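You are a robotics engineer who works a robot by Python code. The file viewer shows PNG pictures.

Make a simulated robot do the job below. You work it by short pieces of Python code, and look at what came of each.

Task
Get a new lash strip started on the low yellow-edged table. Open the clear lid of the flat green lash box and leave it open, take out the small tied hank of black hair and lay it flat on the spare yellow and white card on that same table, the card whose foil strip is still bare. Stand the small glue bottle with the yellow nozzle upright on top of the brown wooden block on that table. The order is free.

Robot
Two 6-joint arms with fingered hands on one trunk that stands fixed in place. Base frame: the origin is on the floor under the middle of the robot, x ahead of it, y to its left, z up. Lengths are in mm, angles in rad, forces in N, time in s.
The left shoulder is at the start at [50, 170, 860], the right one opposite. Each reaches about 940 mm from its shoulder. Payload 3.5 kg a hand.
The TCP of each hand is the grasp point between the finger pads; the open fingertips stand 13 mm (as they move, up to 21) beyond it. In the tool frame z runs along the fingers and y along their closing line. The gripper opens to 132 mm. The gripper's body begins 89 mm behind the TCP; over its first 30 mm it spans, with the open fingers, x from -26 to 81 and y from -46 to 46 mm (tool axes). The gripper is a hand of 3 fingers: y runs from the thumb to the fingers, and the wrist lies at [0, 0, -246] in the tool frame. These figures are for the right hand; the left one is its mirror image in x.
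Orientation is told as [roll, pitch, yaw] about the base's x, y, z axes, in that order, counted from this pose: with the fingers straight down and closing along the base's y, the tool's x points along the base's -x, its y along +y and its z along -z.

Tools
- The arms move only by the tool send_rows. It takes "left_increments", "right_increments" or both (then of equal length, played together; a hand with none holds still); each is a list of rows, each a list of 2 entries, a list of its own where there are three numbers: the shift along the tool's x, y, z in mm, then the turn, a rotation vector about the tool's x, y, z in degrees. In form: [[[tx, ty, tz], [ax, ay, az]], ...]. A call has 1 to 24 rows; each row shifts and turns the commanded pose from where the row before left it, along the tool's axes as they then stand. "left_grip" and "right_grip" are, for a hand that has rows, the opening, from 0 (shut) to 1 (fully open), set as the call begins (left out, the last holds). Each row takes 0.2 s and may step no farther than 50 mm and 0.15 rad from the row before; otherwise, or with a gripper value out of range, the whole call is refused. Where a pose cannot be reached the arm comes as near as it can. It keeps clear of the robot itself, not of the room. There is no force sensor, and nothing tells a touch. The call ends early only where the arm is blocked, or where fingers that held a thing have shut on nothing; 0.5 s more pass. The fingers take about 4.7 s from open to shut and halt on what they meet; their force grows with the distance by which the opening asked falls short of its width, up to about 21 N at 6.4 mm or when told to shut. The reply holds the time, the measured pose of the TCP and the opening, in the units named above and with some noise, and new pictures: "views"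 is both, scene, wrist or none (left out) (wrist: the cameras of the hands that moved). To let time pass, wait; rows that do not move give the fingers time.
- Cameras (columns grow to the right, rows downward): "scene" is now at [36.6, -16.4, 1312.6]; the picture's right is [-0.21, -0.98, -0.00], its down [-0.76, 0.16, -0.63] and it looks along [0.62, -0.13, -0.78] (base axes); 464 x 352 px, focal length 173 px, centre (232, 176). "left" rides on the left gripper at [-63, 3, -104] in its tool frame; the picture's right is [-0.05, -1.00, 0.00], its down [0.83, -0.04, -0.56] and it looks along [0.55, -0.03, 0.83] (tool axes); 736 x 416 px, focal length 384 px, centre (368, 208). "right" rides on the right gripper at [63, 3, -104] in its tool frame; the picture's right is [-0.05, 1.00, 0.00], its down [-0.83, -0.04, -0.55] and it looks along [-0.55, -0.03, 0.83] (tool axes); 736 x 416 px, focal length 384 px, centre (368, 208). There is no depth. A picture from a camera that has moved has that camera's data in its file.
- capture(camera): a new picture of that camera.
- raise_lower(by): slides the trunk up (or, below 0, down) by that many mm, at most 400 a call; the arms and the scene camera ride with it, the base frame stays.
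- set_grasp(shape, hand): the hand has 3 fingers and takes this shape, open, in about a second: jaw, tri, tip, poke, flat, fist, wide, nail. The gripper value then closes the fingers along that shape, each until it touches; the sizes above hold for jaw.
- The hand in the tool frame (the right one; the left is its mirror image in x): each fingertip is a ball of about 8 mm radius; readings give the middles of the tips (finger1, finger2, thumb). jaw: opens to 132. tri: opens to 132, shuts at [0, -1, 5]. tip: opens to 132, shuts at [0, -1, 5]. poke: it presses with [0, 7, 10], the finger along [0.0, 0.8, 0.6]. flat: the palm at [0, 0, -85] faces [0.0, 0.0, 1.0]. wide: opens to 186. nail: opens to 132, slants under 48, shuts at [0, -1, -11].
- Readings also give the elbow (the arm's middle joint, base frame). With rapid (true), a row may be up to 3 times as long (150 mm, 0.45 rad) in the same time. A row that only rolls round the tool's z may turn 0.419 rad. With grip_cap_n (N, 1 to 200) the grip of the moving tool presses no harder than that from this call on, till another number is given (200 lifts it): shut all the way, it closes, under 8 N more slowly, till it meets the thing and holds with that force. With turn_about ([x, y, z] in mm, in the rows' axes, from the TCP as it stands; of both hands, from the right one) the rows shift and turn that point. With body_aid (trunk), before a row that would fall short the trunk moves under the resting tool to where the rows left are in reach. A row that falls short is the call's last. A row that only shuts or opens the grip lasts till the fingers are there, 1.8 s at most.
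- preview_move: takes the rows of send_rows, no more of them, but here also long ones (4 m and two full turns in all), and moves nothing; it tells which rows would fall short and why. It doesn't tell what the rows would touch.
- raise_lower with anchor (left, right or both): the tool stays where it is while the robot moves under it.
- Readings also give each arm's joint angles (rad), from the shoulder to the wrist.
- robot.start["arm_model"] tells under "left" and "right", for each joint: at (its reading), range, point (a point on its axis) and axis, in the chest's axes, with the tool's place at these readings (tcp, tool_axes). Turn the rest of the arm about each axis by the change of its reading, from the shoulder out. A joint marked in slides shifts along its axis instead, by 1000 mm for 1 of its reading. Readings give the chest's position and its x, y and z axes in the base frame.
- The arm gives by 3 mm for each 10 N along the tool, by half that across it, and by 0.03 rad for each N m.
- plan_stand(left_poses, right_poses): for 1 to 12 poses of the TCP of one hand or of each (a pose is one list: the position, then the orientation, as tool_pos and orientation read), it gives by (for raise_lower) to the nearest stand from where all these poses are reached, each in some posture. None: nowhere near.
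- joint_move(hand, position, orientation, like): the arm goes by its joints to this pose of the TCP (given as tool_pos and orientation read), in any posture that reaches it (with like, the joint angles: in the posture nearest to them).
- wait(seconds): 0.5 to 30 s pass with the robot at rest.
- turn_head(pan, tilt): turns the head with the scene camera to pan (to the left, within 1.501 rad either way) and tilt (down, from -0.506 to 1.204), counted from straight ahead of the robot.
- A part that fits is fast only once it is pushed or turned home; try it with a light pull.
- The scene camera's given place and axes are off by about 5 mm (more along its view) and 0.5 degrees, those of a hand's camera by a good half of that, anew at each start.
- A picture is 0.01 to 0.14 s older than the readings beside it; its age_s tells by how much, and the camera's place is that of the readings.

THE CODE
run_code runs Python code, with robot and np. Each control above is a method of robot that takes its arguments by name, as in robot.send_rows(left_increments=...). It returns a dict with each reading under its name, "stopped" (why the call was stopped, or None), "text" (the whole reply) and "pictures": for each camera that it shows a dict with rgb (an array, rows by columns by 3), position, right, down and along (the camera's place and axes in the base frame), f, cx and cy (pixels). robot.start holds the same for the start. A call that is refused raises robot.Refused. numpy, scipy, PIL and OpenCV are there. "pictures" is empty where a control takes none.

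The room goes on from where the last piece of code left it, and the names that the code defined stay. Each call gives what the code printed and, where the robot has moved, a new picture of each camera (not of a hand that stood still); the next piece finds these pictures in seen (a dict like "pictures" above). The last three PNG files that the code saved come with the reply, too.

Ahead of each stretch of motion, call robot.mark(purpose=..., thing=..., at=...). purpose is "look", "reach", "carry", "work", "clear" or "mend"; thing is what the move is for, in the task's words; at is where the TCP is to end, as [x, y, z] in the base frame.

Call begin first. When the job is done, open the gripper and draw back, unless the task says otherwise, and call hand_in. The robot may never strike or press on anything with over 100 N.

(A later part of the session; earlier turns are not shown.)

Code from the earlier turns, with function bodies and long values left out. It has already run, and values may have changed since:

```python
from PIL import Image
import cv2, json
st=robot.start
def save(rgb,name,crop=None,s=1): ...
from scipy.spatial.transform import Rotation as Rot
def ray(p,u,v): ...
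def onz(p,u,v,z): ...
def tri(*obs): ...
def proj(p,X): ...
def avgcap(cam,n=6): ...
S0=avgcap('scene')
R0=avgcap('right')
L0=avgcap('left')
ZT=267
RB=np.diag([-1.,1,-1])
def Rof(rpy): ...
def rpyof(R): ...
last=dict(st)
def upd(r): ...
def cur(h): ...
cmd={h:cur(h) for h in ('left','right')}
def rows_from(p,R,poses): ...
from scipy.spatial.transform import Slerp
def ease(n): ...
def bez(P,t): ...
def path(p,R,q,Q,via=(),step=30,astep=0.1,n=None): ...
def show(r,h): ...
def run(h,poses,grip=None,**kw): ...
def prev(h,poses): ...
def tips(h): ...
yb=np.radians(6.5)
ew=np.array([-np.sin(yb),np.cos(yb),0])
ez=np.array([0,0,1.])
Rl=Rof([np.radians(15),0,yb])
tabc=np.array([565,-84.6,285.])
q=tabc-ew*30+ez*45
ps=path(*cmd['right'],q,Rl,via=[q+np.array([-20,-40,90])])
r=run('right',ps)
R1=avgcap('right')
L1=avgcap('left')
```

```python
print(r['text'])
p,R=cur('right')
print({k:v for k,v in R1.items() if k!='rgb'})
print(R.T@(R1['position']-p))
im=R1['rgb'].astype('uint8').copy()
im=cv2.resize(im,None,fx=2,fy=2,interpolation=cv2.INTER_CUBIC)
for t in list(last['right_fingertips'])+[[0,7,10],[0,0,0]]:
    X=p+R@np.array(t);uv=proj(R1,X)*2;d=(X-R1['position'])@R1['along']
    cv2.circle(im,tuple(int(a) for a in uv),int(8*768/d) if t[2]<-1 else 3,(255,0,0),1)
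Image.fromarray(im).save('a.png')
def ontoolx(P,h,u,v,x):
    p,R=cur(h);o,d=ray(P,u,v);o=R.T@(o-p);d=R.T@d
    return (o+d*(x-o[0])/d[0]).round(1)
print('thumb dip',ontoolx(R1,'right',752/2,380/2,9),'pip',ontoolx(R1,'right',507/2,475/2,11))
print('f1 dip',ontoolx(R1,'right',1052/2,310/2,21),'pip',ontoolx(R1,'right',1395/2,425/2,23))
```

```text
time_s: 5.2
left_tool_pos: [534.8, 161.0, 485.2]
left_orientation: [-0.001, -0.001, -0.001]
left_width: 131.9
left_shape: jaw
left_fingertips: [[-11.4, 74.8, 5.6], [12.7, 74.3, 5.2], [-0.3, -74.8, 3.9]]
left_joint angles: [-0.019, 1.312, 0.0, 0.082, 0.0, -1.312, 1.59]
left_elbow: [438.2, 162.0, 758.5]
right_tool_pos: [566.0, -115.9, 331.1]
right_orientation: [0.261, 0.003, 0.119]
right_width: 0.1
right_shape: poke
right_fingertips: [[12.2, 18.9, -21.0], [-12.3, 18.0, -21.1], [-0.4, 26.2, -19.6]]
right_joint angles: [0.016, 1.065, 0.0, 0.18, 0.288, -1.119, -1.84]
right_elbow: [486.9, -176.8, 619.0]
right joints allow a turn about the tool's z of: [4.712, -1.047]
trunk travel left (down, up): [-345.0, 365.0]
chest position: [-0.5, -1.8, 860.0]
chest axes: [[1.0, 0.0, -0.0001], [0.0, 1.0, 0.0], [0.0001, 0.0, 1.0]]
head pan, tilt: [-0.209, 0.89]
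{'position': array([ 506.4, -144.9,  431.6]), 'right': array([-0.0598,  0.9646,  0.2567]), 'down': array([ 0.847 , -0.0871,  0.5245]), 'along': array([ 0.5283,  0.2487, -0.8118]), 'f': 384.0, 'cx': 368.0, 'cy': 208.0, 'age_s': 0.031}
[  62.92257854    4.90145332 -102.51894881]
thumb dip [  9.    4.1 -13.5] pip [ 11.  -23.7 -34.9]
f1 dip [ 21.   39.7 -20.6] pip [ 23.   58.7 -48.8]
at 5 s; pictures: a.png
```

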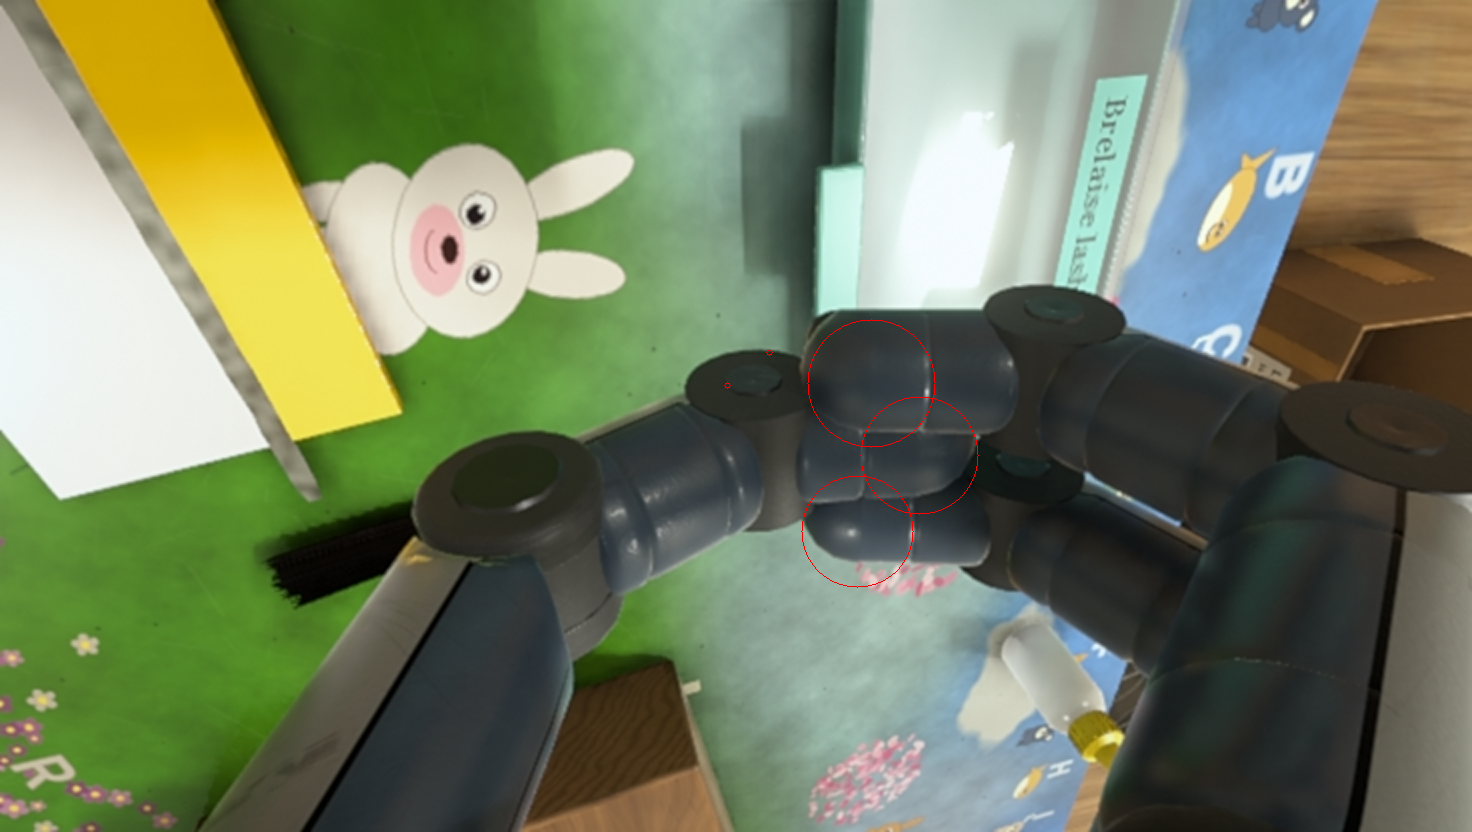

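```python
Rl=Rof([np.radians(30),0,yb])
q=tabc+ew*5+ez*32
ps=path(*cmd['right'],q,Rl,n=10)
prev('right',ps)
robot.mark(purpose='reach',thing='clear lid of the green lash box',at=q.tolist())
r=upd(robot.set_grasp(shape='nail',hand='right'));show(r,'right')
# lowest thumb point on the way if the fingers close at 28 mm/s
print([round(float((a+B@np.array([0,-75+14*0.2*(i+1),4]))[2]-8)) for i,(a,B) in enumerate(ps)])
r=run('right',ps,grip=0.30)
R2=avgcap('right');L2=avgcap('left')
save(R2['rgb'],'a.png',None,2);save(L2['rgb'],'b.png',(436,0,736,200),4)
```

```text
every row is in reach
right fingertips at the last pose, as now bent (base frame): [[551.0, -75.0, 346.0], [575.0, -73.0, 346.0], [562.0, -67.0, 347.0]]
right t 6.0 stopped None pos [566.1, -115.9, 331.4] ori [0.261, 0.003, 0.119] w 132.1 tips [[11.6, 75.4, 5.2], [-11.9, 74.7, 4.4], [-0.4, -70.8, 5.8]] chest [-0.5, -1.8, 860.0]
[298, 296, 294, 291, 288, 286, 284, 282, 282, 282]
right t 8.7 stopped None pos [562.4, -79.9, 319.0] ori [0.523, 0.002, 0.12] w 38.7 tips [[11.8, 26.3, -11.2], [-11.6, 27.5, -10.2], [0.2, -28.0, -12.1]] chest [-0.5, -1.8, 860.0]
  cmd [564.4 -79.6 317. ] [0.524 0.    0.113]
at 9 s; pictures: scene, right, a.png, b.png
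```

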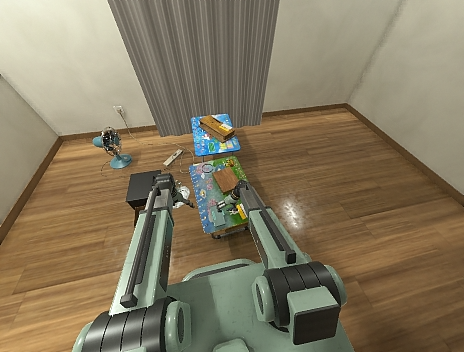

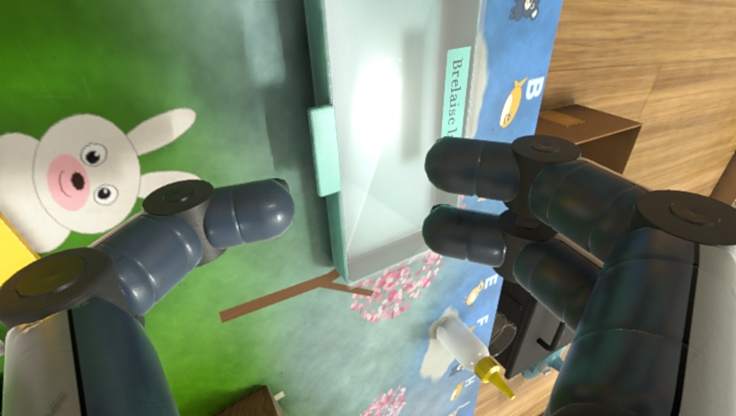

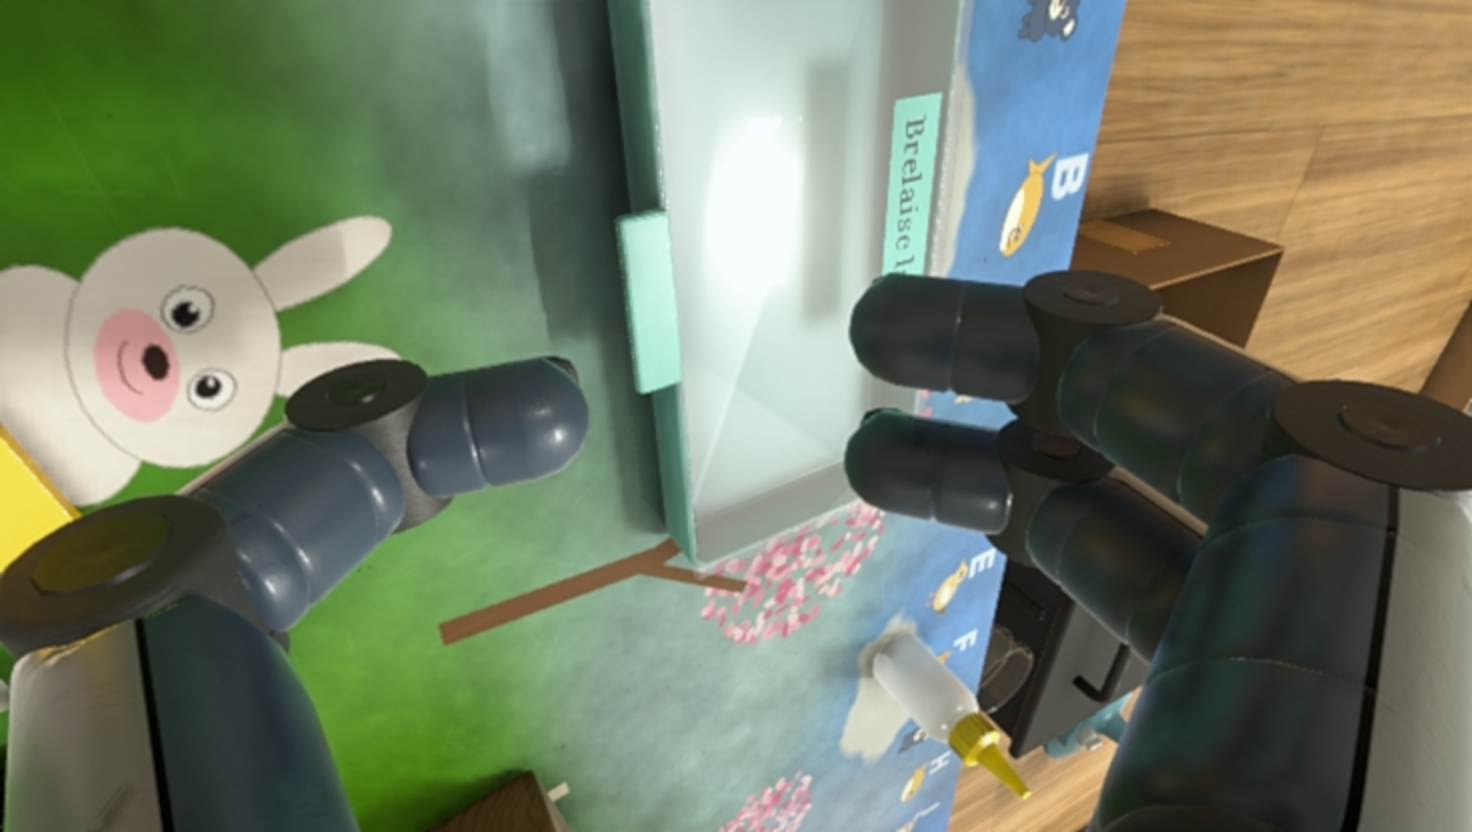

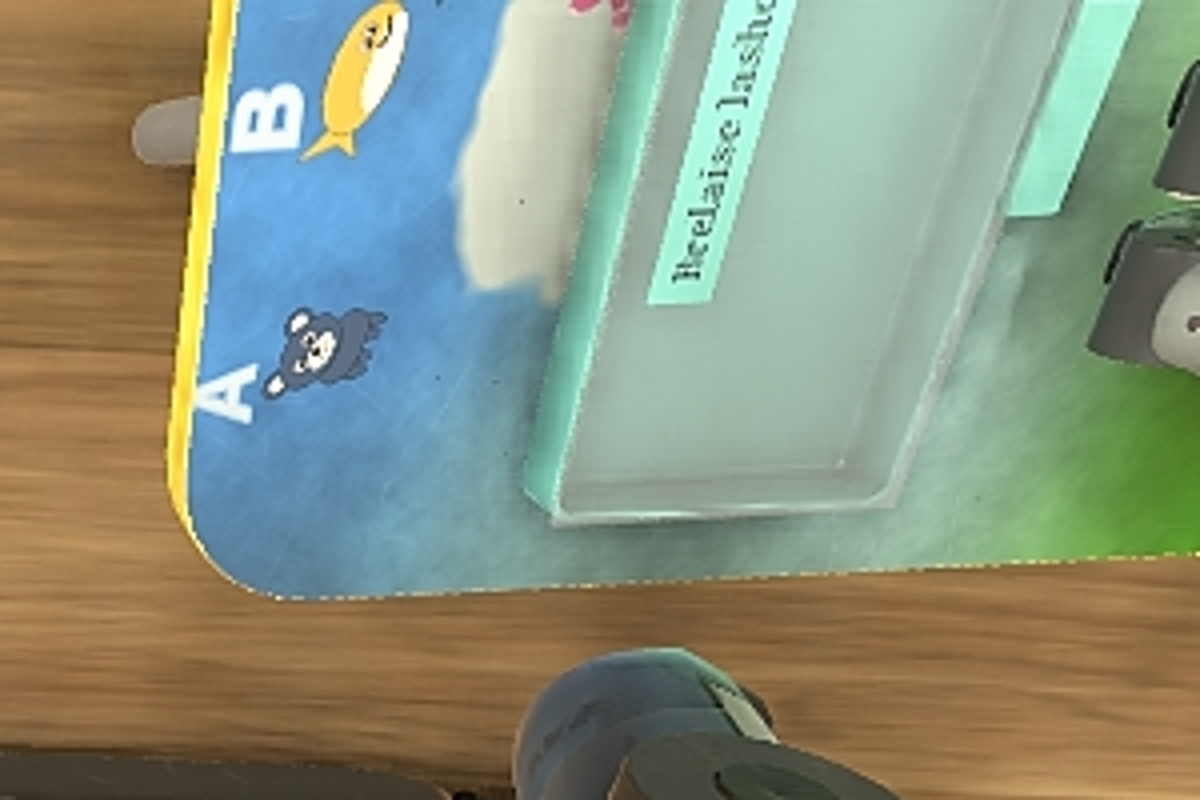

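```python
for x in (7,9,11):
    print(x,'thumb dip',ontoolx(R2,'right',356/2,395/2,x),'pip',ontoolx(R2,'right',100/2,560/2,x+2))
print('f1 dip',ontoolx(R2,'right',1091/2,296/2,21),'pip',ontoolx(R2,'right',1390/2,424/2,23))
print('thumb ball',ontoolx(R2,'right',527/2,418/2,0),'f1',ontoolx(R2,'right',912/2,331/2,12))
print('tab near outer',tri((R2,622/2,217/2),(R1,820/2,170/2),(L0,700.8,53),(R0,563.6,143.6)),tri((R2,622/2,217/2),(R1,820/2,170/2),(R0,563.6,143.6)))
print('tab near inner',tri((R2,665/2,211/2),(R1,863/2,166/2),(L0,688,54)))
print('tab far outer',tri((R2,643/2,393/2),(R0,559.4,177)))
print('nose',tri((R2,155/2,360/2),(R1,449/2,249/2),(R0,350+640/5,80+393/5)))
print('ear',tri((R2,391/2,228/2),(R1,633/2,159/2),(R0,350+848/5,80+300/5),(L0,520+1253/6,288/6)))
print('eye',tri((R2,184/2,314/2),(R1,475/2,213/2),(R0,350+673/5,80+360/5)))
print('trunk end',tri((R2,442/2,635/2),(R0,350+757/5,80+701/5)))
print('fish tail',tri((R2,1055/2,153/2),(R1,1275/2,149/2),(L0,436+301/4,159/4)))
print('label',tri((R2,941/2,93/2),(R1,1147/2,74/2),(L0,520+467/6,457/6)))
for z in (285,286,287): print(z,[onz(R2,u/2,v/2,z).round(1) for u,v in [(622,217),(643,393),(665,211),(680,381),(697,572)]])
print('box far right bottom',onz(R2,667/2,532/2,267),'bottom near',onz(R2,609/2,0,267))
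print('cap',tri((R2,978/2,740/2),(R1,1096/2,737/2)))
print('bottle base',onz(R2,895/2,657/2,267),onz(R1,1024/2,640/2,267))
print(tips('right'))
save(R2['rgb'],'a.png',(400,290,540,416),8)
save(R2['rgb'],'b.png',(130,90,370,290),5)
```

```text
7 thumb dip [  7.  -54.   -9.7] pip [  9.  -66.2 -44.5]
9 thumb dip [  9.  -51.9 -13.1] pip [ 11.  -63.6 -46.7]
11 thumb dip [ 11.  -49.8 -16.4] pip [ 13.  -61.  -48.9]
f1 dip [ 21.   44.7 -17.7] pip [ 23.   57.6 -49.2]
thumb ball [  0.  -31.2  -7.1] f1 [12.  25.7 -7.6]
tab near outer (array([545.9, -85.9, 285.4]), [2.2, 1.0, 2.5, 0.6]) (array([544.6, -86.2, 286.6]), [1.6, 0.4, 1.2])
tab near inner (array([545.1, -76.9, 285.7]), [1.3, 1.0, 2.1])
tab far outer (array([595.6, -69.7, 261.1]), [0.5, 0.5])
nose (array([ 566.8, -159.6,  264.8]), [0.6, 0.7, 0.8])
ear (array([ 548.3, -121. ,  267.2]), [1.3, 1.2, 0.4, 2.0])
eye (array([ 559.4, -153.6,  265.1]), [0.6, 0.9, 1.0])
trunk end (array([ 649. , -124. ,  262.1]), [0.0, 0.0])
fish tail (array([545.7,  50.1, 266.2]), [1.0, 0.5, 1.0])
label (array([526.2, -15.9, 286.6]), [1.1, 0.9, 1.5])
285 [array([544.6, -84. , 285. ]), array([580.7, -80.4, 285. ]), array([544.3, -75.7, 285. ]), array([579.8, -72.1, 285. ]), array([633.7, -66.7, 285. ])]
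286 [array([544.3, -84.4, 286. ]), array([580.1, -80.8, 286. ]), array([544. , -76.1, 286. ]), array([579.2, -72.6, 286. ]), array([632.7, -67.2, 286. ])]
287 [array([544. , -84.8, 287. ]), array([579.5, -81.3, 287. ]), array([543.7, -76.6, 287. ]), array([578.6, -73.1, 287. ]), array([631.7, -67.8, 287. ])]
box far right bottom [634.46740571 -66.1438826  267.        ] bottom near [511.74192958 -78.07470827 267.        ]
cap (array([720. ,  23. , 313.5]), [1.4, 1.4])
bottle base [729.87274806  30.60667564 267.        ] [726.6973025   26.27234509 267.        ]
[[ 548.67236099  -64.24060682  341.86274988]
 [ 571.71926097  -59.91140778  341.54900344]
 [ 565.82186051 -110.00769111  315.49745715]]
at 9 s; pictures: a.png, b.png
```

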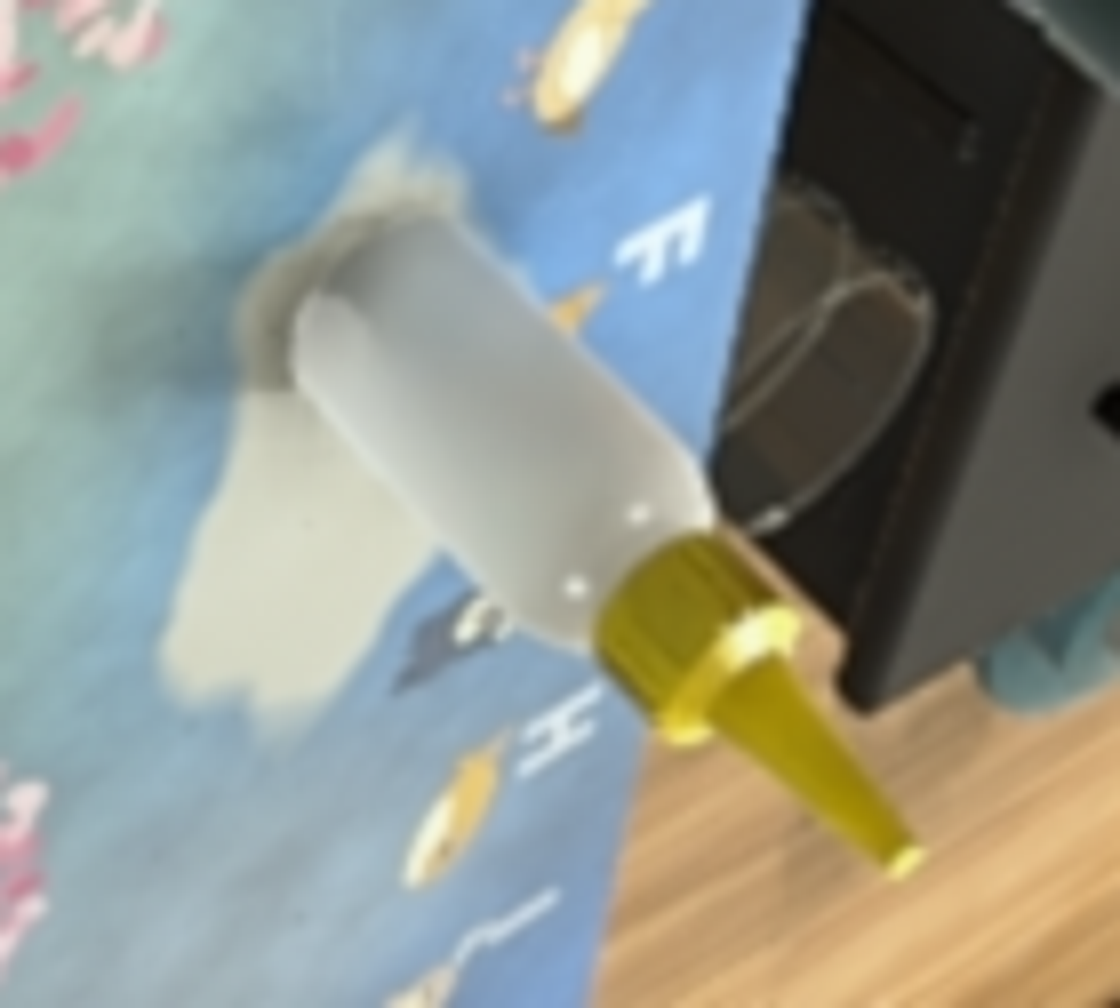

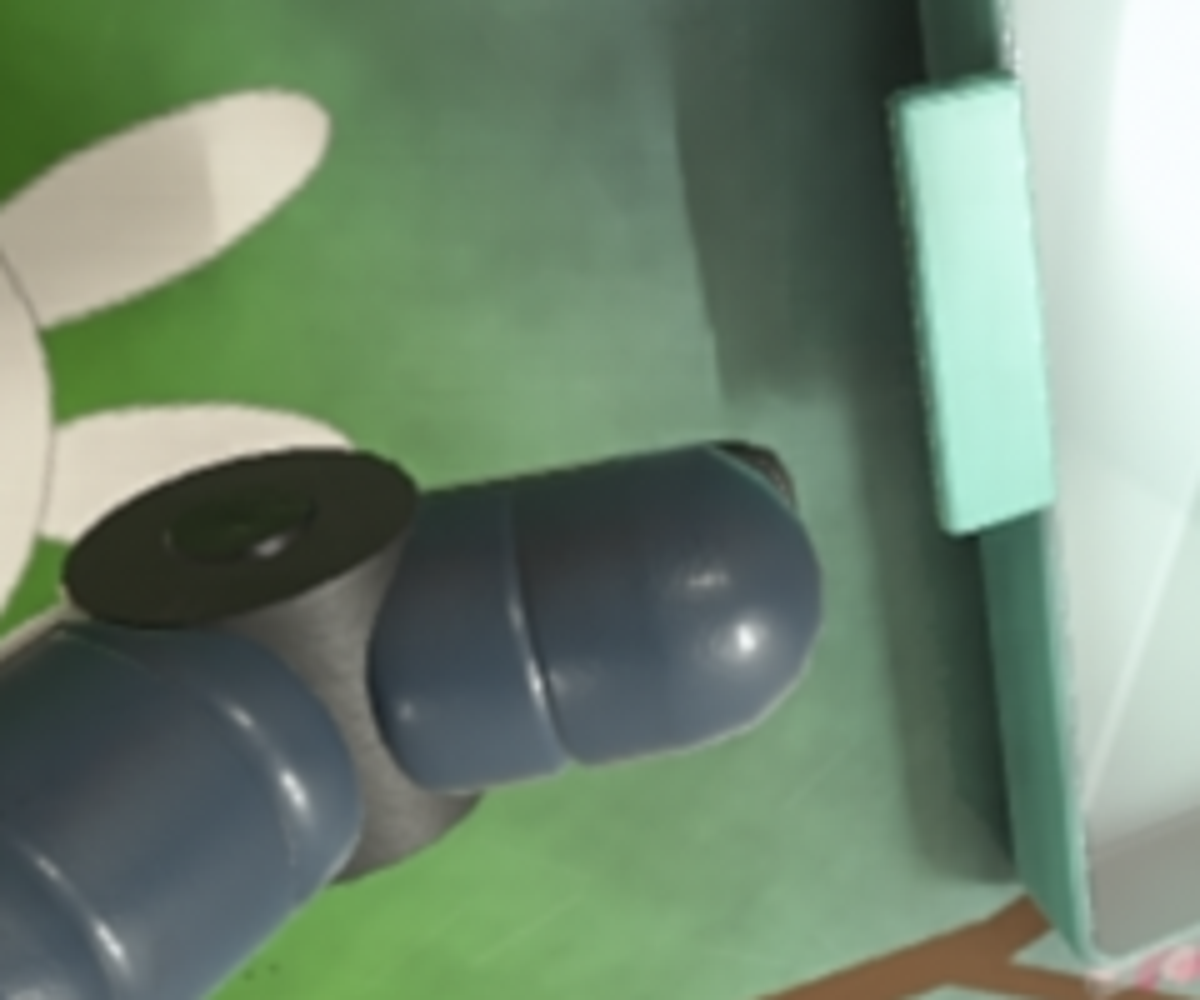

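```python
from scipy.optimize import least_squares
def ortho(P,z,x0=470,x1=860,y0=-300,y1=100,s=3):
    xs=x1-(np.arange(int((x1-x0)*s))+.5)/s;ys=y1-(np.arange(int((y1-y0)*s))+.5)/s
    X,Y=np.meshgrid(xs,ys,indexing='ij');D=np.stack([X,Y,np.full_like(X,z)],-1)-P['position']
    Z=D@P['along'];u=P['cx']+P['f']*(D@P['right'])/Z-.5;v=P['cy']+P['f']*(D@P['down'])/Z-.5
    u[Z<=0]=-10
    return cv2.remap(np.asarray(P['rgb']).astype('uint8'),u.astype('f4'),v.astype('f4'),cv2.INTER_CUBIC)
O=[ortho(P,266) for P in (R0,R1,R2)]
for o,n in zip(O,'abc'): save(o,n+'.png')
```

```text
at 9 s; pictures: a.png, b.png, c.png
```

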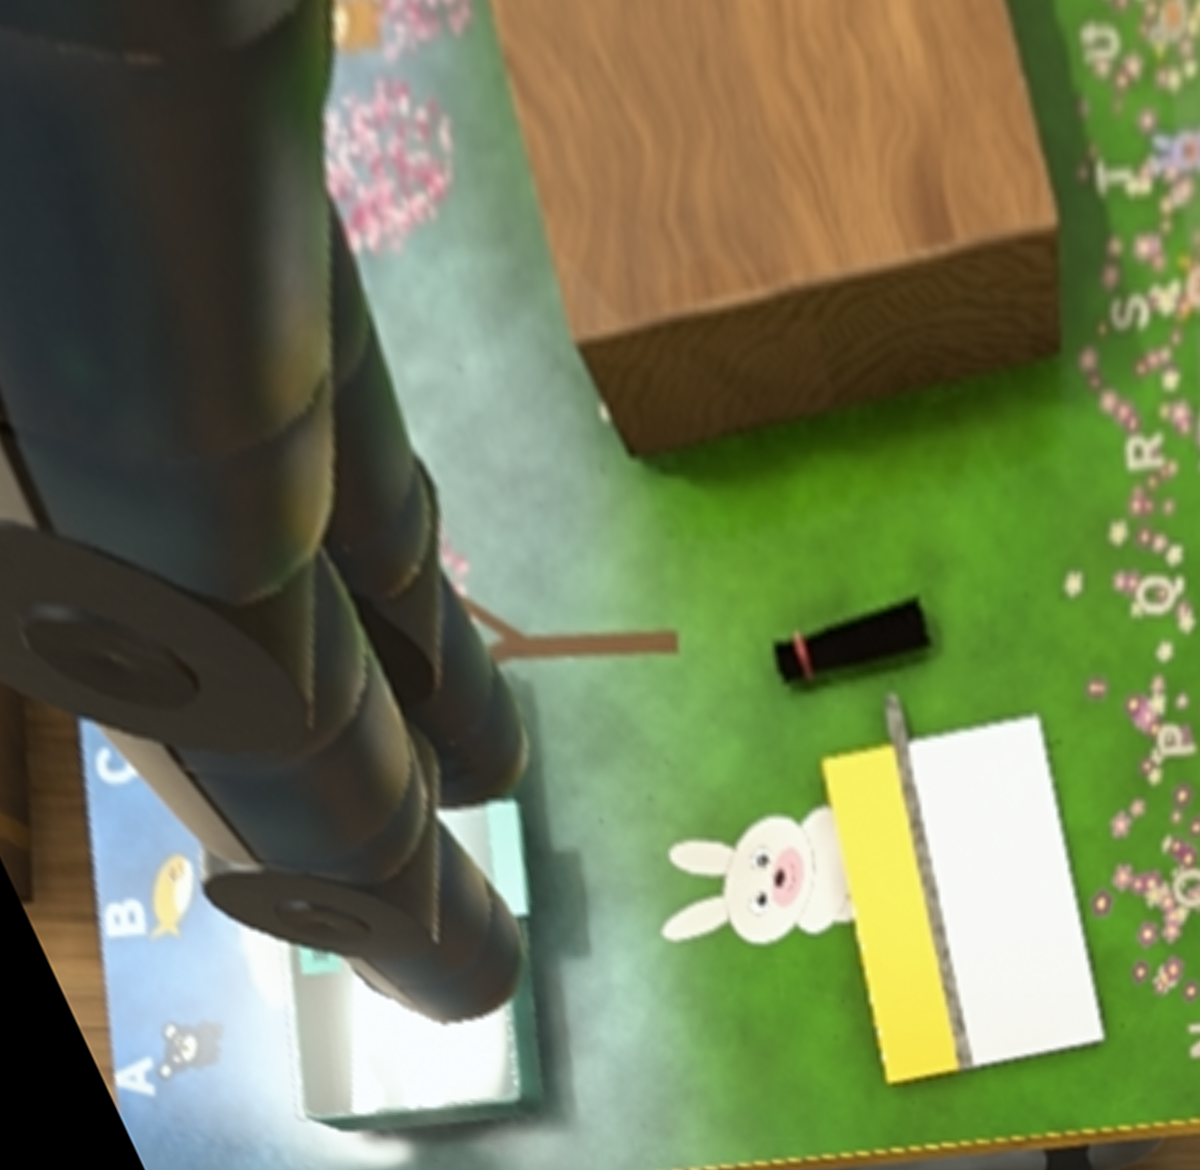

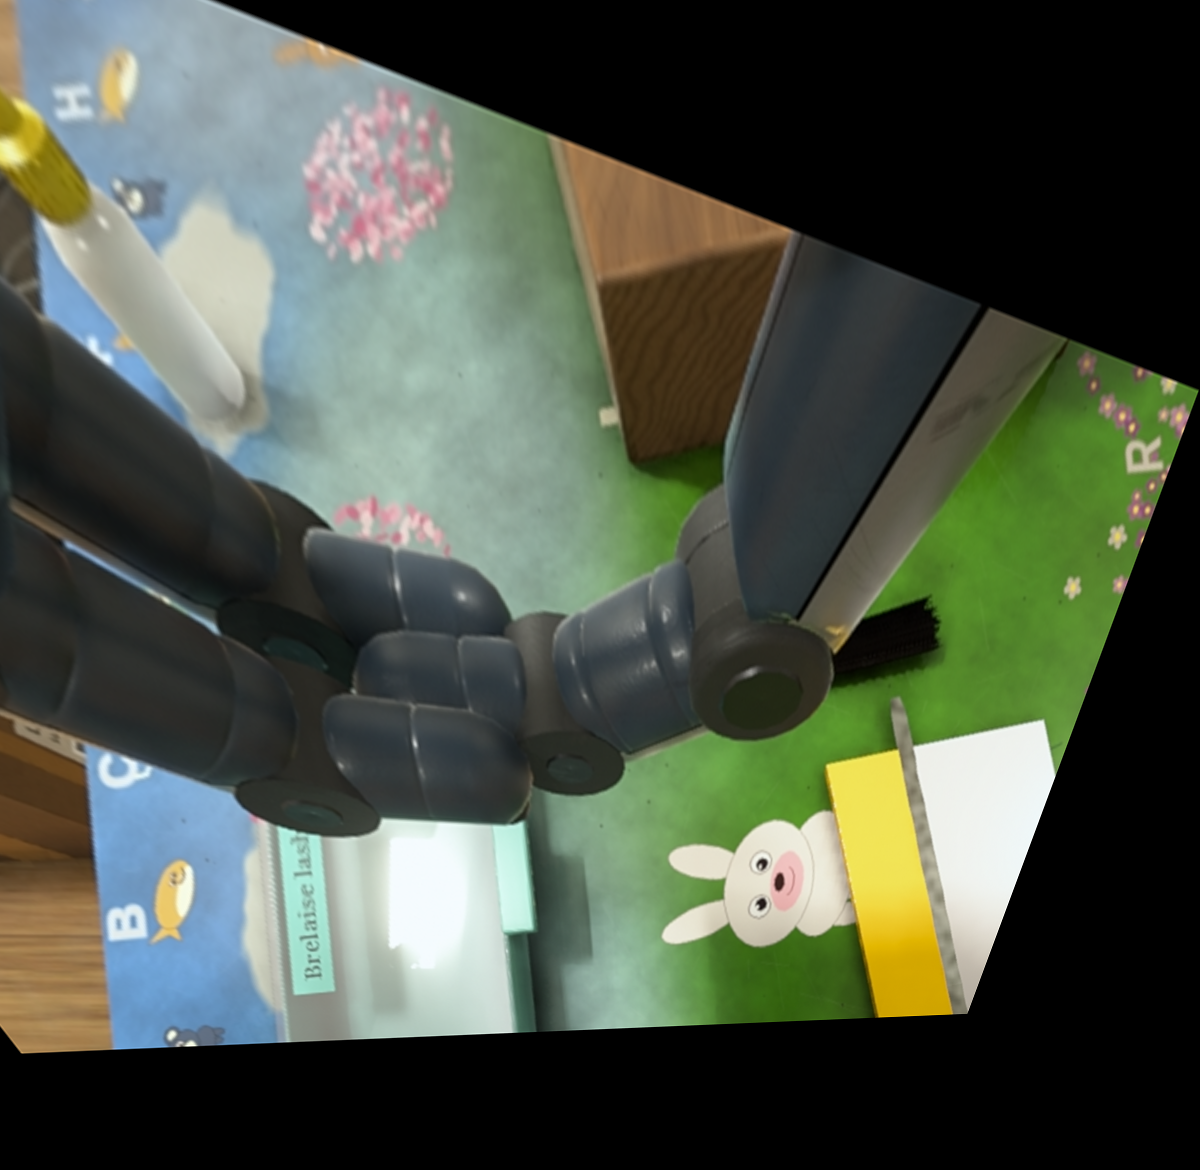

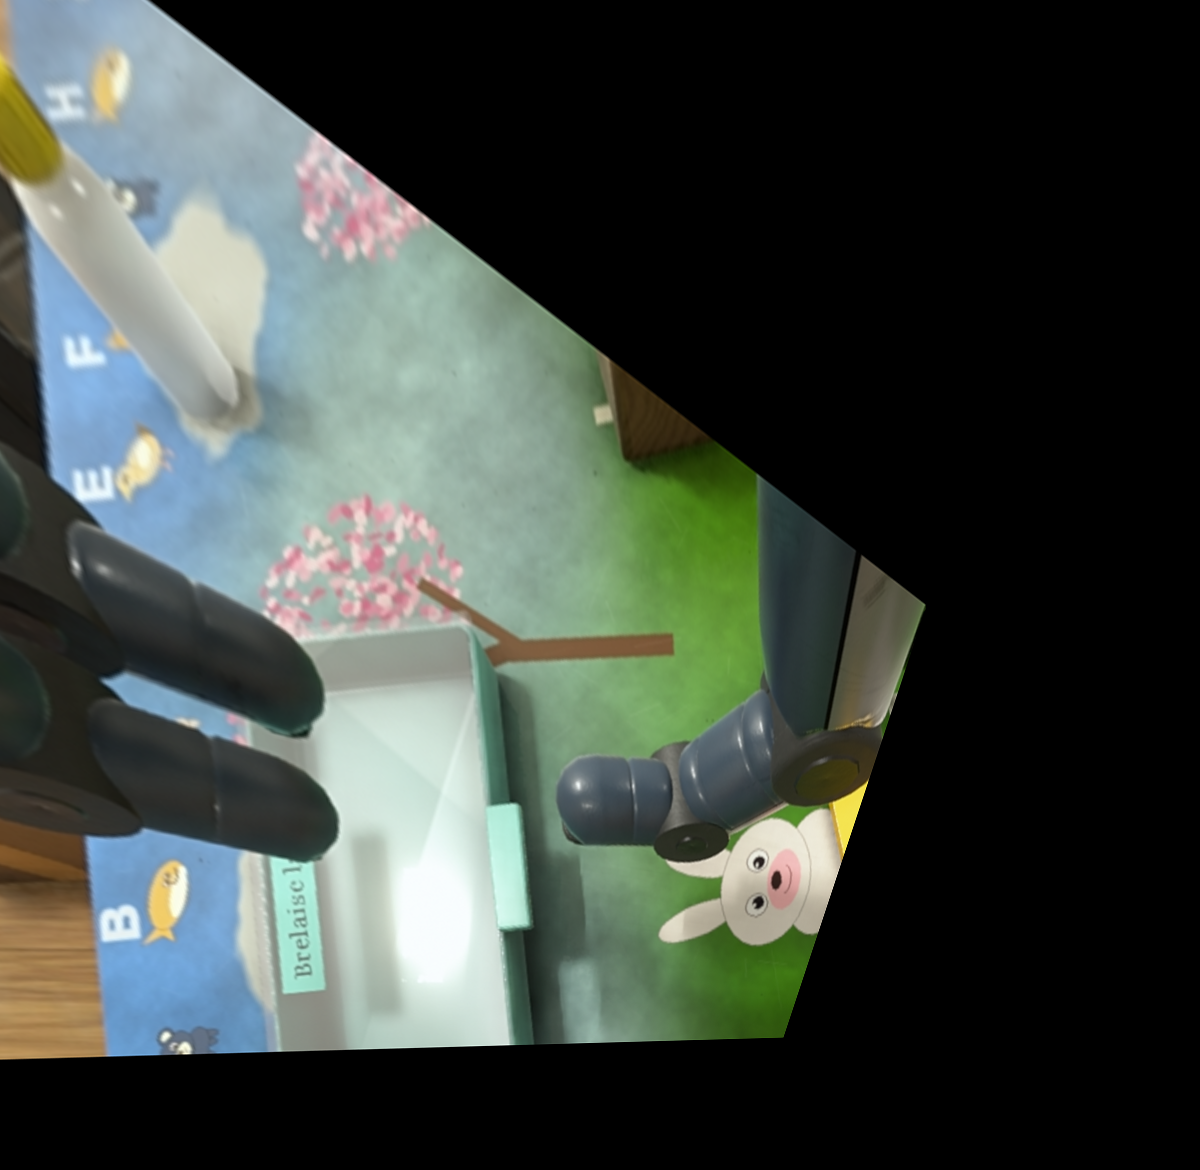

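```python
p,R=cur('right');print(R.T@(R2['position']-p),R.T@R2['right'],R.T@R2['down'],R.T@R2['along'])
p0,Rr0=np.array(st['right_tool_pos']),Rof(st['right_orientation']);print(Rr0.T@(R0['position']-p0),Rr0.T@R0['right'],Rr0.T@R0['down'],Rr0.T@R0['along'])
for i in range(3):
    c=robot.capture(camera='right');print(c['pictures']['right']['position'],c['pictures']['right']['along'])
print(c['text'])
def o2w(c,r_,x1=860,y1=100,s=3,z=266): return np.array([x1-r_/s,y1-c/s,z])
def match(A,B,c,r_,w=22,m=14):
    g=lambda I:(lambda G:G-cv2.GaussianBlur(G,(0,0),10))(cv2.GaussianBlur(I.astype('f4'),(0,0),1.5))
    a=g(A)[r_-w:r_+w,c-w:c+w];b=g(B)[r_-w-m:r_+w+m,c-w-m:c+w+m]
    M=cv2.matchTemplate(b,a,cv2.TM_CCOEFF_NORMED);i,j=np.unravel_index(M.argmax(),M.shape)
    i=min(max(i,1),M.shape[0]-2);j=min(max(j,1),M.shape[1]-2)
    di=(M[i-1,j]-M[i+1,j])/(2*(M[i-1,j]-2*M[i,j]+M[i+1,j]));dj=(M[i,j-1]-M[i,j+1])/(2*(M[i,j-1]-2*M[i,j]+M[i,j+1]))
    return c+j+dj-m,r_+i+di-m,M[i,j]
PS=[R0,R1,R2]
feats=[((772,882),1,(0,2)),((680,932),1,(0,2)),((127,920),1,(0,2)),((172,885),1,(0,2)),((385,225),1,(0,2)),((1075,587),1,(0,)),((1140,457),1,(0,)),((1120,412),1,(0,)),((400,130),1,(0,)),((115,90),1,(2,)),((670,642),0,(2,)),((525,645),0,(2,)),((215,215),1,(2,))]
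OBS=[]
for (c,r_),k,oth in feats:
    ob=[(k,proj(PS[k],o2w(c,r_)))]
    for j in oth:
        c2,r2,sc_=match(O[k],O[j],c,r_)
        print((c,r_),k,j,round(c2-c,1),round(r2-r_,1),round(float(sc_),2))
        if sc_>0.75: ob.append((j,proj(PS[j],o2w(c2,r2))))
    if len(ob)>1: OBS.append(ob)
def corr(P,m):
    C=np.stack([P['right'],P['down'],P['along']],1);C2=C@Rot.from_rotvec(m[3:6]).as_matrix()
    Q=dict(P);Q['position']=P['position']+C@m[:3];Q['right'],Q['down'],Q['along']=C2.T
    return Q
def res(x):
    Q=[corr(P,x) for P in PS];e=[]
    for ob in OBS:
        W=np.array([onz(Q[k],*uv,x[6]) for k,uv in ob]);e+=list(((W-W.mean(0))[:,:2]/0.3).ravel())
    return np.r_[e,x[:3]/2.5,x[3:6]/0.005]
so=least_squares(res,np.r_[np.zeros(6),266],x_scale=[1,1,1,.002,.002,.002,1]);print(so.x.round(4),np.sqrt(np.diag(np.linalg.inv(so.jac.T@so.jac))).round(4),np.std(so.fun))
```

```text
[  62.93256103    3.67810375 -103.3529115 ] [-5.26144784e-02  9.98542610e-01 -5.22680554e-04] [-0.8303818  -0.04400736 -0.55549908] [-0.55479348 -0.02869243  0.83151341]
[  65.01954064    4.67545855 -105.06554822] [-5.19005897e-02  9.98706407e-01 -1.05097130e-04] [-0.83048047 -0.04328163 -0.55530563] [-0.55462139 -0.02872582  0.83166411]
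[ 505.9 -135.5  410.5] [ 0.5026  0.4539 -0.7358]
[ 505.9 -135.5  410.5] [ 0.5026  0.4539 -0.7358]
[ 505.9 -135.5  410.5] [ 0.5026  0.4539 -0.7358]
taken
(772, 882) 1 0 0.3 -3.4 0.97
(772, 882) 1 2 -3.0 -1.8 0.99
(680, 932) 1 0 0.3 -3.6 0.98
(680, 932) 1 2 -3.7 -1.1 0.97
(127, 920) 1 0 -1.8 -4.6 0.87
(127, 920) 1 2 -6.8 0.8 0.99
(172, 885) 1 0 -1.1 -4.5 0.94
(172, 885) 1 2 -6.4 0.1 0.99
(385, 225) 1 0 -1.1 -8.6 0.95
(385, 225) 1 2 -7.1 -0.7 0.89
(1075, 587) 1 0 1.0 -3.6 0.96
(1140, 457) 1 0 1.0 -3.8 0.94
(1120, 412) 1 0 1.0 -4.5 0.93
(400, 130) 1 0 -1.0 -9.2 0.97
(115, 90) 1 2 -7.6 0.1 0.99
(670, 642) 0 2 -4.3 2.5 0.95
(525, 645) 0 2 -3.9 3.5 0.97
(215, 215) 1 2 -7.2 -0.5 1.0
[ 7.156000e-01  7.841000e+00 -2.299500e+00 -3.000000e-03 -3.800000e-03
 -8.500000e-03  2.729263e+02] [7.1100e-01 1.9219e+00 1.3260e+00 1.1000e-03 1.2000e-03 1.2000e-03
 8.5590e-01] 0.8814672813610993
at 9 s; pictures: none, as the robot has not moved
```

```python
Ct=np.array([[-0.0523,0.9986,-0.0003],[-0.8304,-0.0437,-0.5554],[-0.5547,-0.0287,0.8316]]).T
PT=dict(position=np.array([63.,3.3,-104]),right=Ct[:,0],down=Ct[:,1],along=Ct[:,2],f=384.,cx=368.,cy=208.)
FT=[([0.2,-28.0,-12.1],(263.6,209.6)),([11.8,26.3,-11.2],(454,165.5)),([-11.6,27.5,-10.2],(451,233.5)),([12.2,18.9,-21.0],(431.5,185.5)),([0.3,-74.8,3.8],(133,188)),([12,74,4.8],(597,133))]
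for X,uv in FT: print(proj(PT,X).round(1),uv)
OL=ortho(L0,266);LOBS=[]
for c,r_ in [(127,920),(172,895),(190,1048),(135,1076)]:
    c2,r2,sc_=match(O[0],OL,c,r_,m=20);print(c2-c,r2-r_,sc_);LOBS.append((proj(R0,o2w(c,r_)),proj(L0,o2w(c2,r2))))
def res(x):
    Q=[corr(P,x) for P in PS];e=[]
    for i in range(3): Q[i]=corr(Q[i],x[7+6*i:13+6*i])
    QL=corr(L0,x[25:31])
    for ob in OBS:
        W=np.array([onz(Q[k],*uv,x[6]) for k,uv in ob]);e+=list(((W-W.mean(0))[:,:2]/0.25).ravel())
    for a,b in LOBS: e+=list((onz(Q[0],*a,x[6])-onz(QL,*b,x[6]))[:2]/0.4)
    for X,uv in FT: e+=list((proj(corr(PT,x),X)-uv)/2.5)
    sg=np.array([.6,.6,.6,.0007,.0007,.0007])
    return np.r_[e,x[:3]/2,x[3:6]/0.004,(x[7:25].reshape(3,6)/sg).ravel(),x[25:28]/2,x[28:31]/0.004]
so=least_squares(res,np.r_[np.zeros(6),266,np.zeros(24)],x_scale='jac');print(so.x.round(3),np.sqrt(np.diag(np.linalg.inv(so.jac.T@so.jac))).round(4)[:7],np.std(so.fun))
MR=so.x[:6];ML=so.x[25:31]
Q0,Q1,Q2=[corr(corr(P,MR),so.x[7+6*i:13+6*i]) for i,P in enumerate(PS)];QL=corr(L0,ML)
print('tab near outer',tri((Q2,622/2,217/2),(Q1,820/2,170/2),(QL,700.8,53),(Q0,563.6,143.6)))
print('tab near inner',tri((Q2,665/2,211/2),(Q1,863/2,166/2),(QL,688,54)))
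print('lid near-left',tri((QL,574.7,131.3),(Q0,667.6,68)),'lid near-right',tri((QL,660,127),(Q0,582.4,81)))
print('label',tri((Q2,941/2,93/2),(Q1,1147/2,74/2),(QL,520+467/6,457/6)))
PTc=corr(PT,MR)
def tx(u,v,x):
    o,d=ray(PTc,u,v);return (o+d*(x-o[0])/d[0]).round(1)
for x in (9,10,11): print('dip',tx(178,197.5,x),'ball',tx(263.6,209.6,0), 'dip rim',tx(143,207,x),tx(213,189,x))
```

```text
[272.1 216.5] (263.6, 209.6)
[461.8 171.3] (454, 165.5)
[458.7 236.5] (451, 233.5)
[440.3 189.8] (431.5, 185.5)
[141.4 194.7] (133, 188)
[608.9 138.4] (597, 133)
2.107505425810814 1.526707112789154 0.8156829
0.3697758913040161 1.5753379166126251 0.89872384
3.6397284269332886 2.057914286851883 0.9309817
4.156004428863525 2.9905019123107195 0.802765
[ 1.96900e+00  1.16300e+00 -4.38000e-01 -4.00000e-03  4.00000e-03
 -5.00000e-03  2.69185e+02 -1.06000e-01 -3.52000e-01  1.38000e-01
  0.00000e+00 -0.00000e+00 -0.00000e+00  4.92000e-01  5.03000e-01
 -2.69000e-01 -0.00000e+00  1.00000e-03 -0.00000e+00 -4.36000e-01
 -5.60000e-02  8.20000e-02 -0.00000e+00 -0.00000e+00  0.00000e+00
 -6.71000e-01  4.19000e-01  2.36000e-01  0.00000e+00 -2.00000e-03
  1.00000e-03] [0.3558 0.3355 0.6763 0.0014 0.0016 0.0017 0.9351] 0.42107403292192686
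tab near outer (array([546.5, -83.7, 287.5]), [0.9, 0.2, 1.2, 0.4])
tab near inner (array([545.8, -74.8, 287.7]), [0.4, 0.4, 0.7])
lid near-left (array([481.3, -12.7, 286.9]), [0.6, 0.6]) lid near-right (array([488.8, -81.6, 287.1]), [0.5, 0.5])
label (array([526.8, -13.8, 288.6]), [0.1, 0.4, 0.5])
dip [  9.  -48.5 -17.3] ball [  0.  -28.3 -11.3] dip rim [  9.  -56.1 -21.4] [  9.  -40.2 -13.5]
dip [ 10.  -47.5 -19. ] ball [  0.  -28.3 -11.3] dip rim [ 10.  -54.9 -23. ] [ 10.  -39.4 -15.2]
dip [ 11.  -46.5 -20.6] ball [  0.  -28.3 -11.3] dip rim [ 11.  -53.8 -24.5] [ 11.  -38.5 -17. ]
at 9 s; pictures: none, as the robot has not moved
```

```python
ZT=268.5
yb=np.radians(6.2);el=np.array([np.cos(yb),np.sin(yb),0]);ew=np.array([-np.sin(yb),np.cos(yb),0])
tabc=np.array([564.3,-81.8,287.5]);H=tabc+ew*78.3;H[2]=286.5;print(H)
cmd['right']=(np.array([562.4,-79.3,318.8]),Rof([0.523,0.002,0.12]))
TH=np.array([0,-31.4,-12.])
Rl=Rof([np.radians(20),0,yb])
ball=H-ew*91;ball[2]=280.5
q=ball-Rl@TH;print(q)
ps=path(*cmd['right'],q,Rl,via=[q-ew*6+ez*12],n=6)
robot.mark(purpose='reach',thing='clear lid of the green lash box',at=q.tolist())
r=run('right',ps,grip=0.345)
R3=avgcap('right',3);L3=avgcap('left',3)
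print(tips('right'))
p,R=cur('right');print(R.T@(R3['position']-p))
save(R3['rgb'],'a.png',None,2);save(L3['rgb'],'b.png',(586,0,736,140),7)
```

```text
[555.84365045  -3.95797952 286.5       ]
[562.04166975 -61.01171678 279.96312105]
right t 10.4 stopped None pos [564.2, -61.9, 280.9] ori [0.347, -0.002, 0.106] w 42.9 tips [[12.3, 30.8, -11.3], [-12.0, 30.8, -11.0], [0.4, -32.6, -11.9]] chest [-0.6, -1.8, 860.0]
  cmd [562. -61. 280.] [0.349 0.    0.108]
[[549.26921705 -38.22547188 301.97625296]
 [573.42254592 -35.55298742 301.74273434]
 [567.47376483 -96.45143668 281.0033785 ]]
[  63.50296681    4.46214964 -102.4138781 ]
at 10 s; pictures: scene, right, a.png, b.png
```

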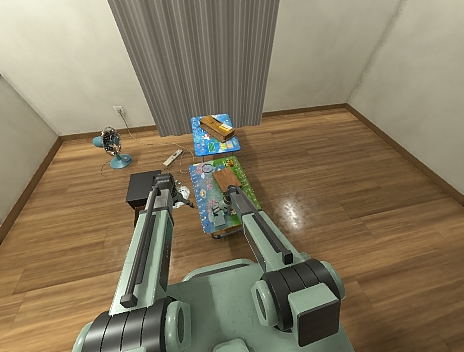

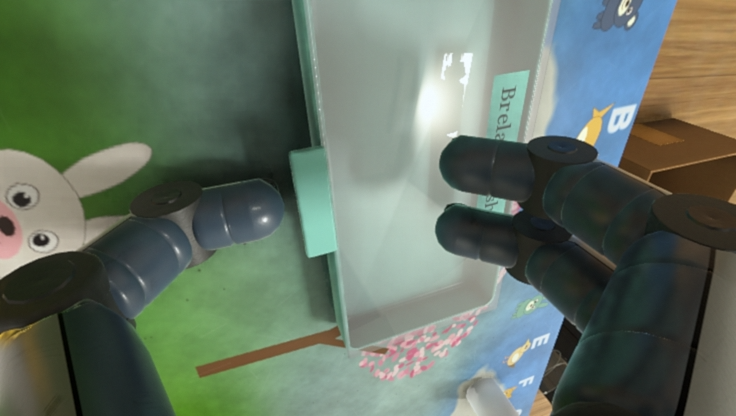

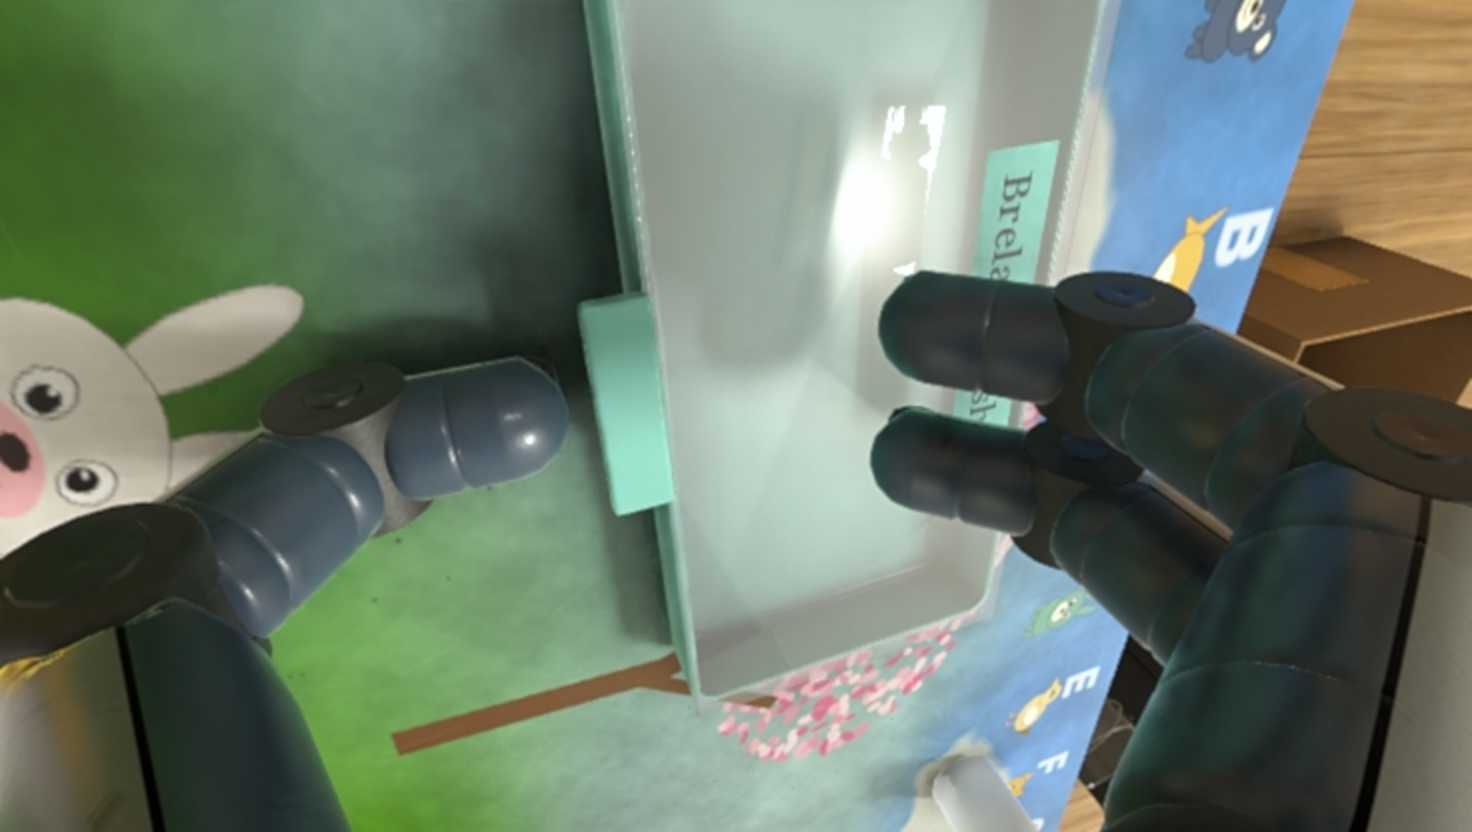

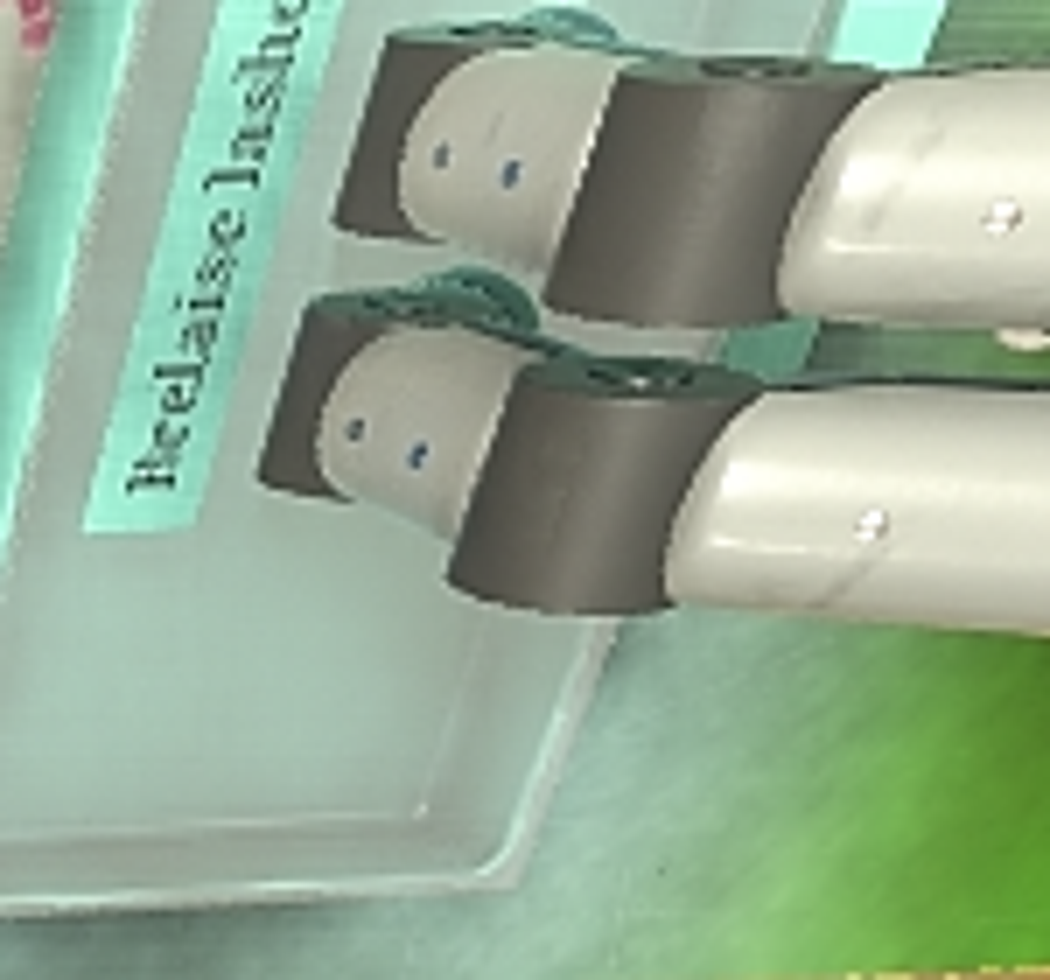

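```python
ZF=so.x[6]
def locate(P,pairs,m0=None,prior=3):
    P=corr(P,MR if m0 is None else m0)
    f=lambda m:np.r_[np.concatenate([(proj(corr(P,m),X)-uv)/0.7 for X,uv in pairs]),m[:3]/prior,m[3:]/0.002]
    s=least_squares(f,np.zeros(6),x_scale='jac');print('loc',s.x.round(3),np.std(s.fun).round(2))
    return corr(P,s.x)
def toolof(Q,PTc_=None):
    T=PTc if PTc_ is None else PTc_
    C=np.stack([Q['right'],Q['down'],Q['along']],1);Ctt=np.stack([T['right'],T['down'],T['along']],1)
    R=Rot.from_matrix(C@Ctt.T).as_matrix();return Q['position']-R@T['position'],R
pairs=[(onz(Q2,a/2,b/2,ZF),np.array([c/2,d/2])) for a,b,c,d in [(155,360,12,452),(184,314,41,399),(391,228,303,303),(442,635,396,744),(1055,153,1226,208),(208,385,81,480)]]
Q3=locate(R3,pairs);p,R=toolof(Q3);print(p,rpyof(R))
b=p+R@np.array([0.2,-32.4,-12]);print('ball',b,'w',(b-H)@ew,'above table',b[2]-ZF)
print(tri((Q3,587/2,303/2),(Q2,622/2,217/2),(Q1,820/2,170/2),(Q0,563.6,143.6)))
for u,v in [(587,303),(618,515),(648,293),(671,502),(697,712),(996,615)]:
    X=onz(Q3,u/2,v/2,288);print(X.round(1),((X-H)@ew).round(1),((X-H)@el).round(1))
X=onz(Q3,584/2,0,ZF);print('wall',(X-H)@ew)
save(R3['rgb'],'a.png',(130,120,370,280),6)
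```

```text
loc [-0.602 -0.91  -0.884 -0.001 -0.001  0.   ] 0.59
[562.66816687 -61.09674203 280.01259408] [ 0.34731662 -0.00482609  0.10417345]
ball [566.06070307 -95.48025575 280.26692072] w -92.09039424180179 above table 11.082147545151486
(array([546.9, -82.4, 284.8]), [0.3, 0.5, 0.2, 0.6])
[545.1 -82.9 288. ] -77.3 -19.2
[581.1 -79.9 288. ] -78.2 16.9
[544.5 -74.8 288. ] -69.2 -18.9
[580.5 -71.3 288. ] -69.6 17.2
[634.9 -65.5 288. ] -69.7 72.0
[629.6   4.5 288. ] 0.4 74.2
wall -68.92802534189578
at 10 s; pictures: a.png
```

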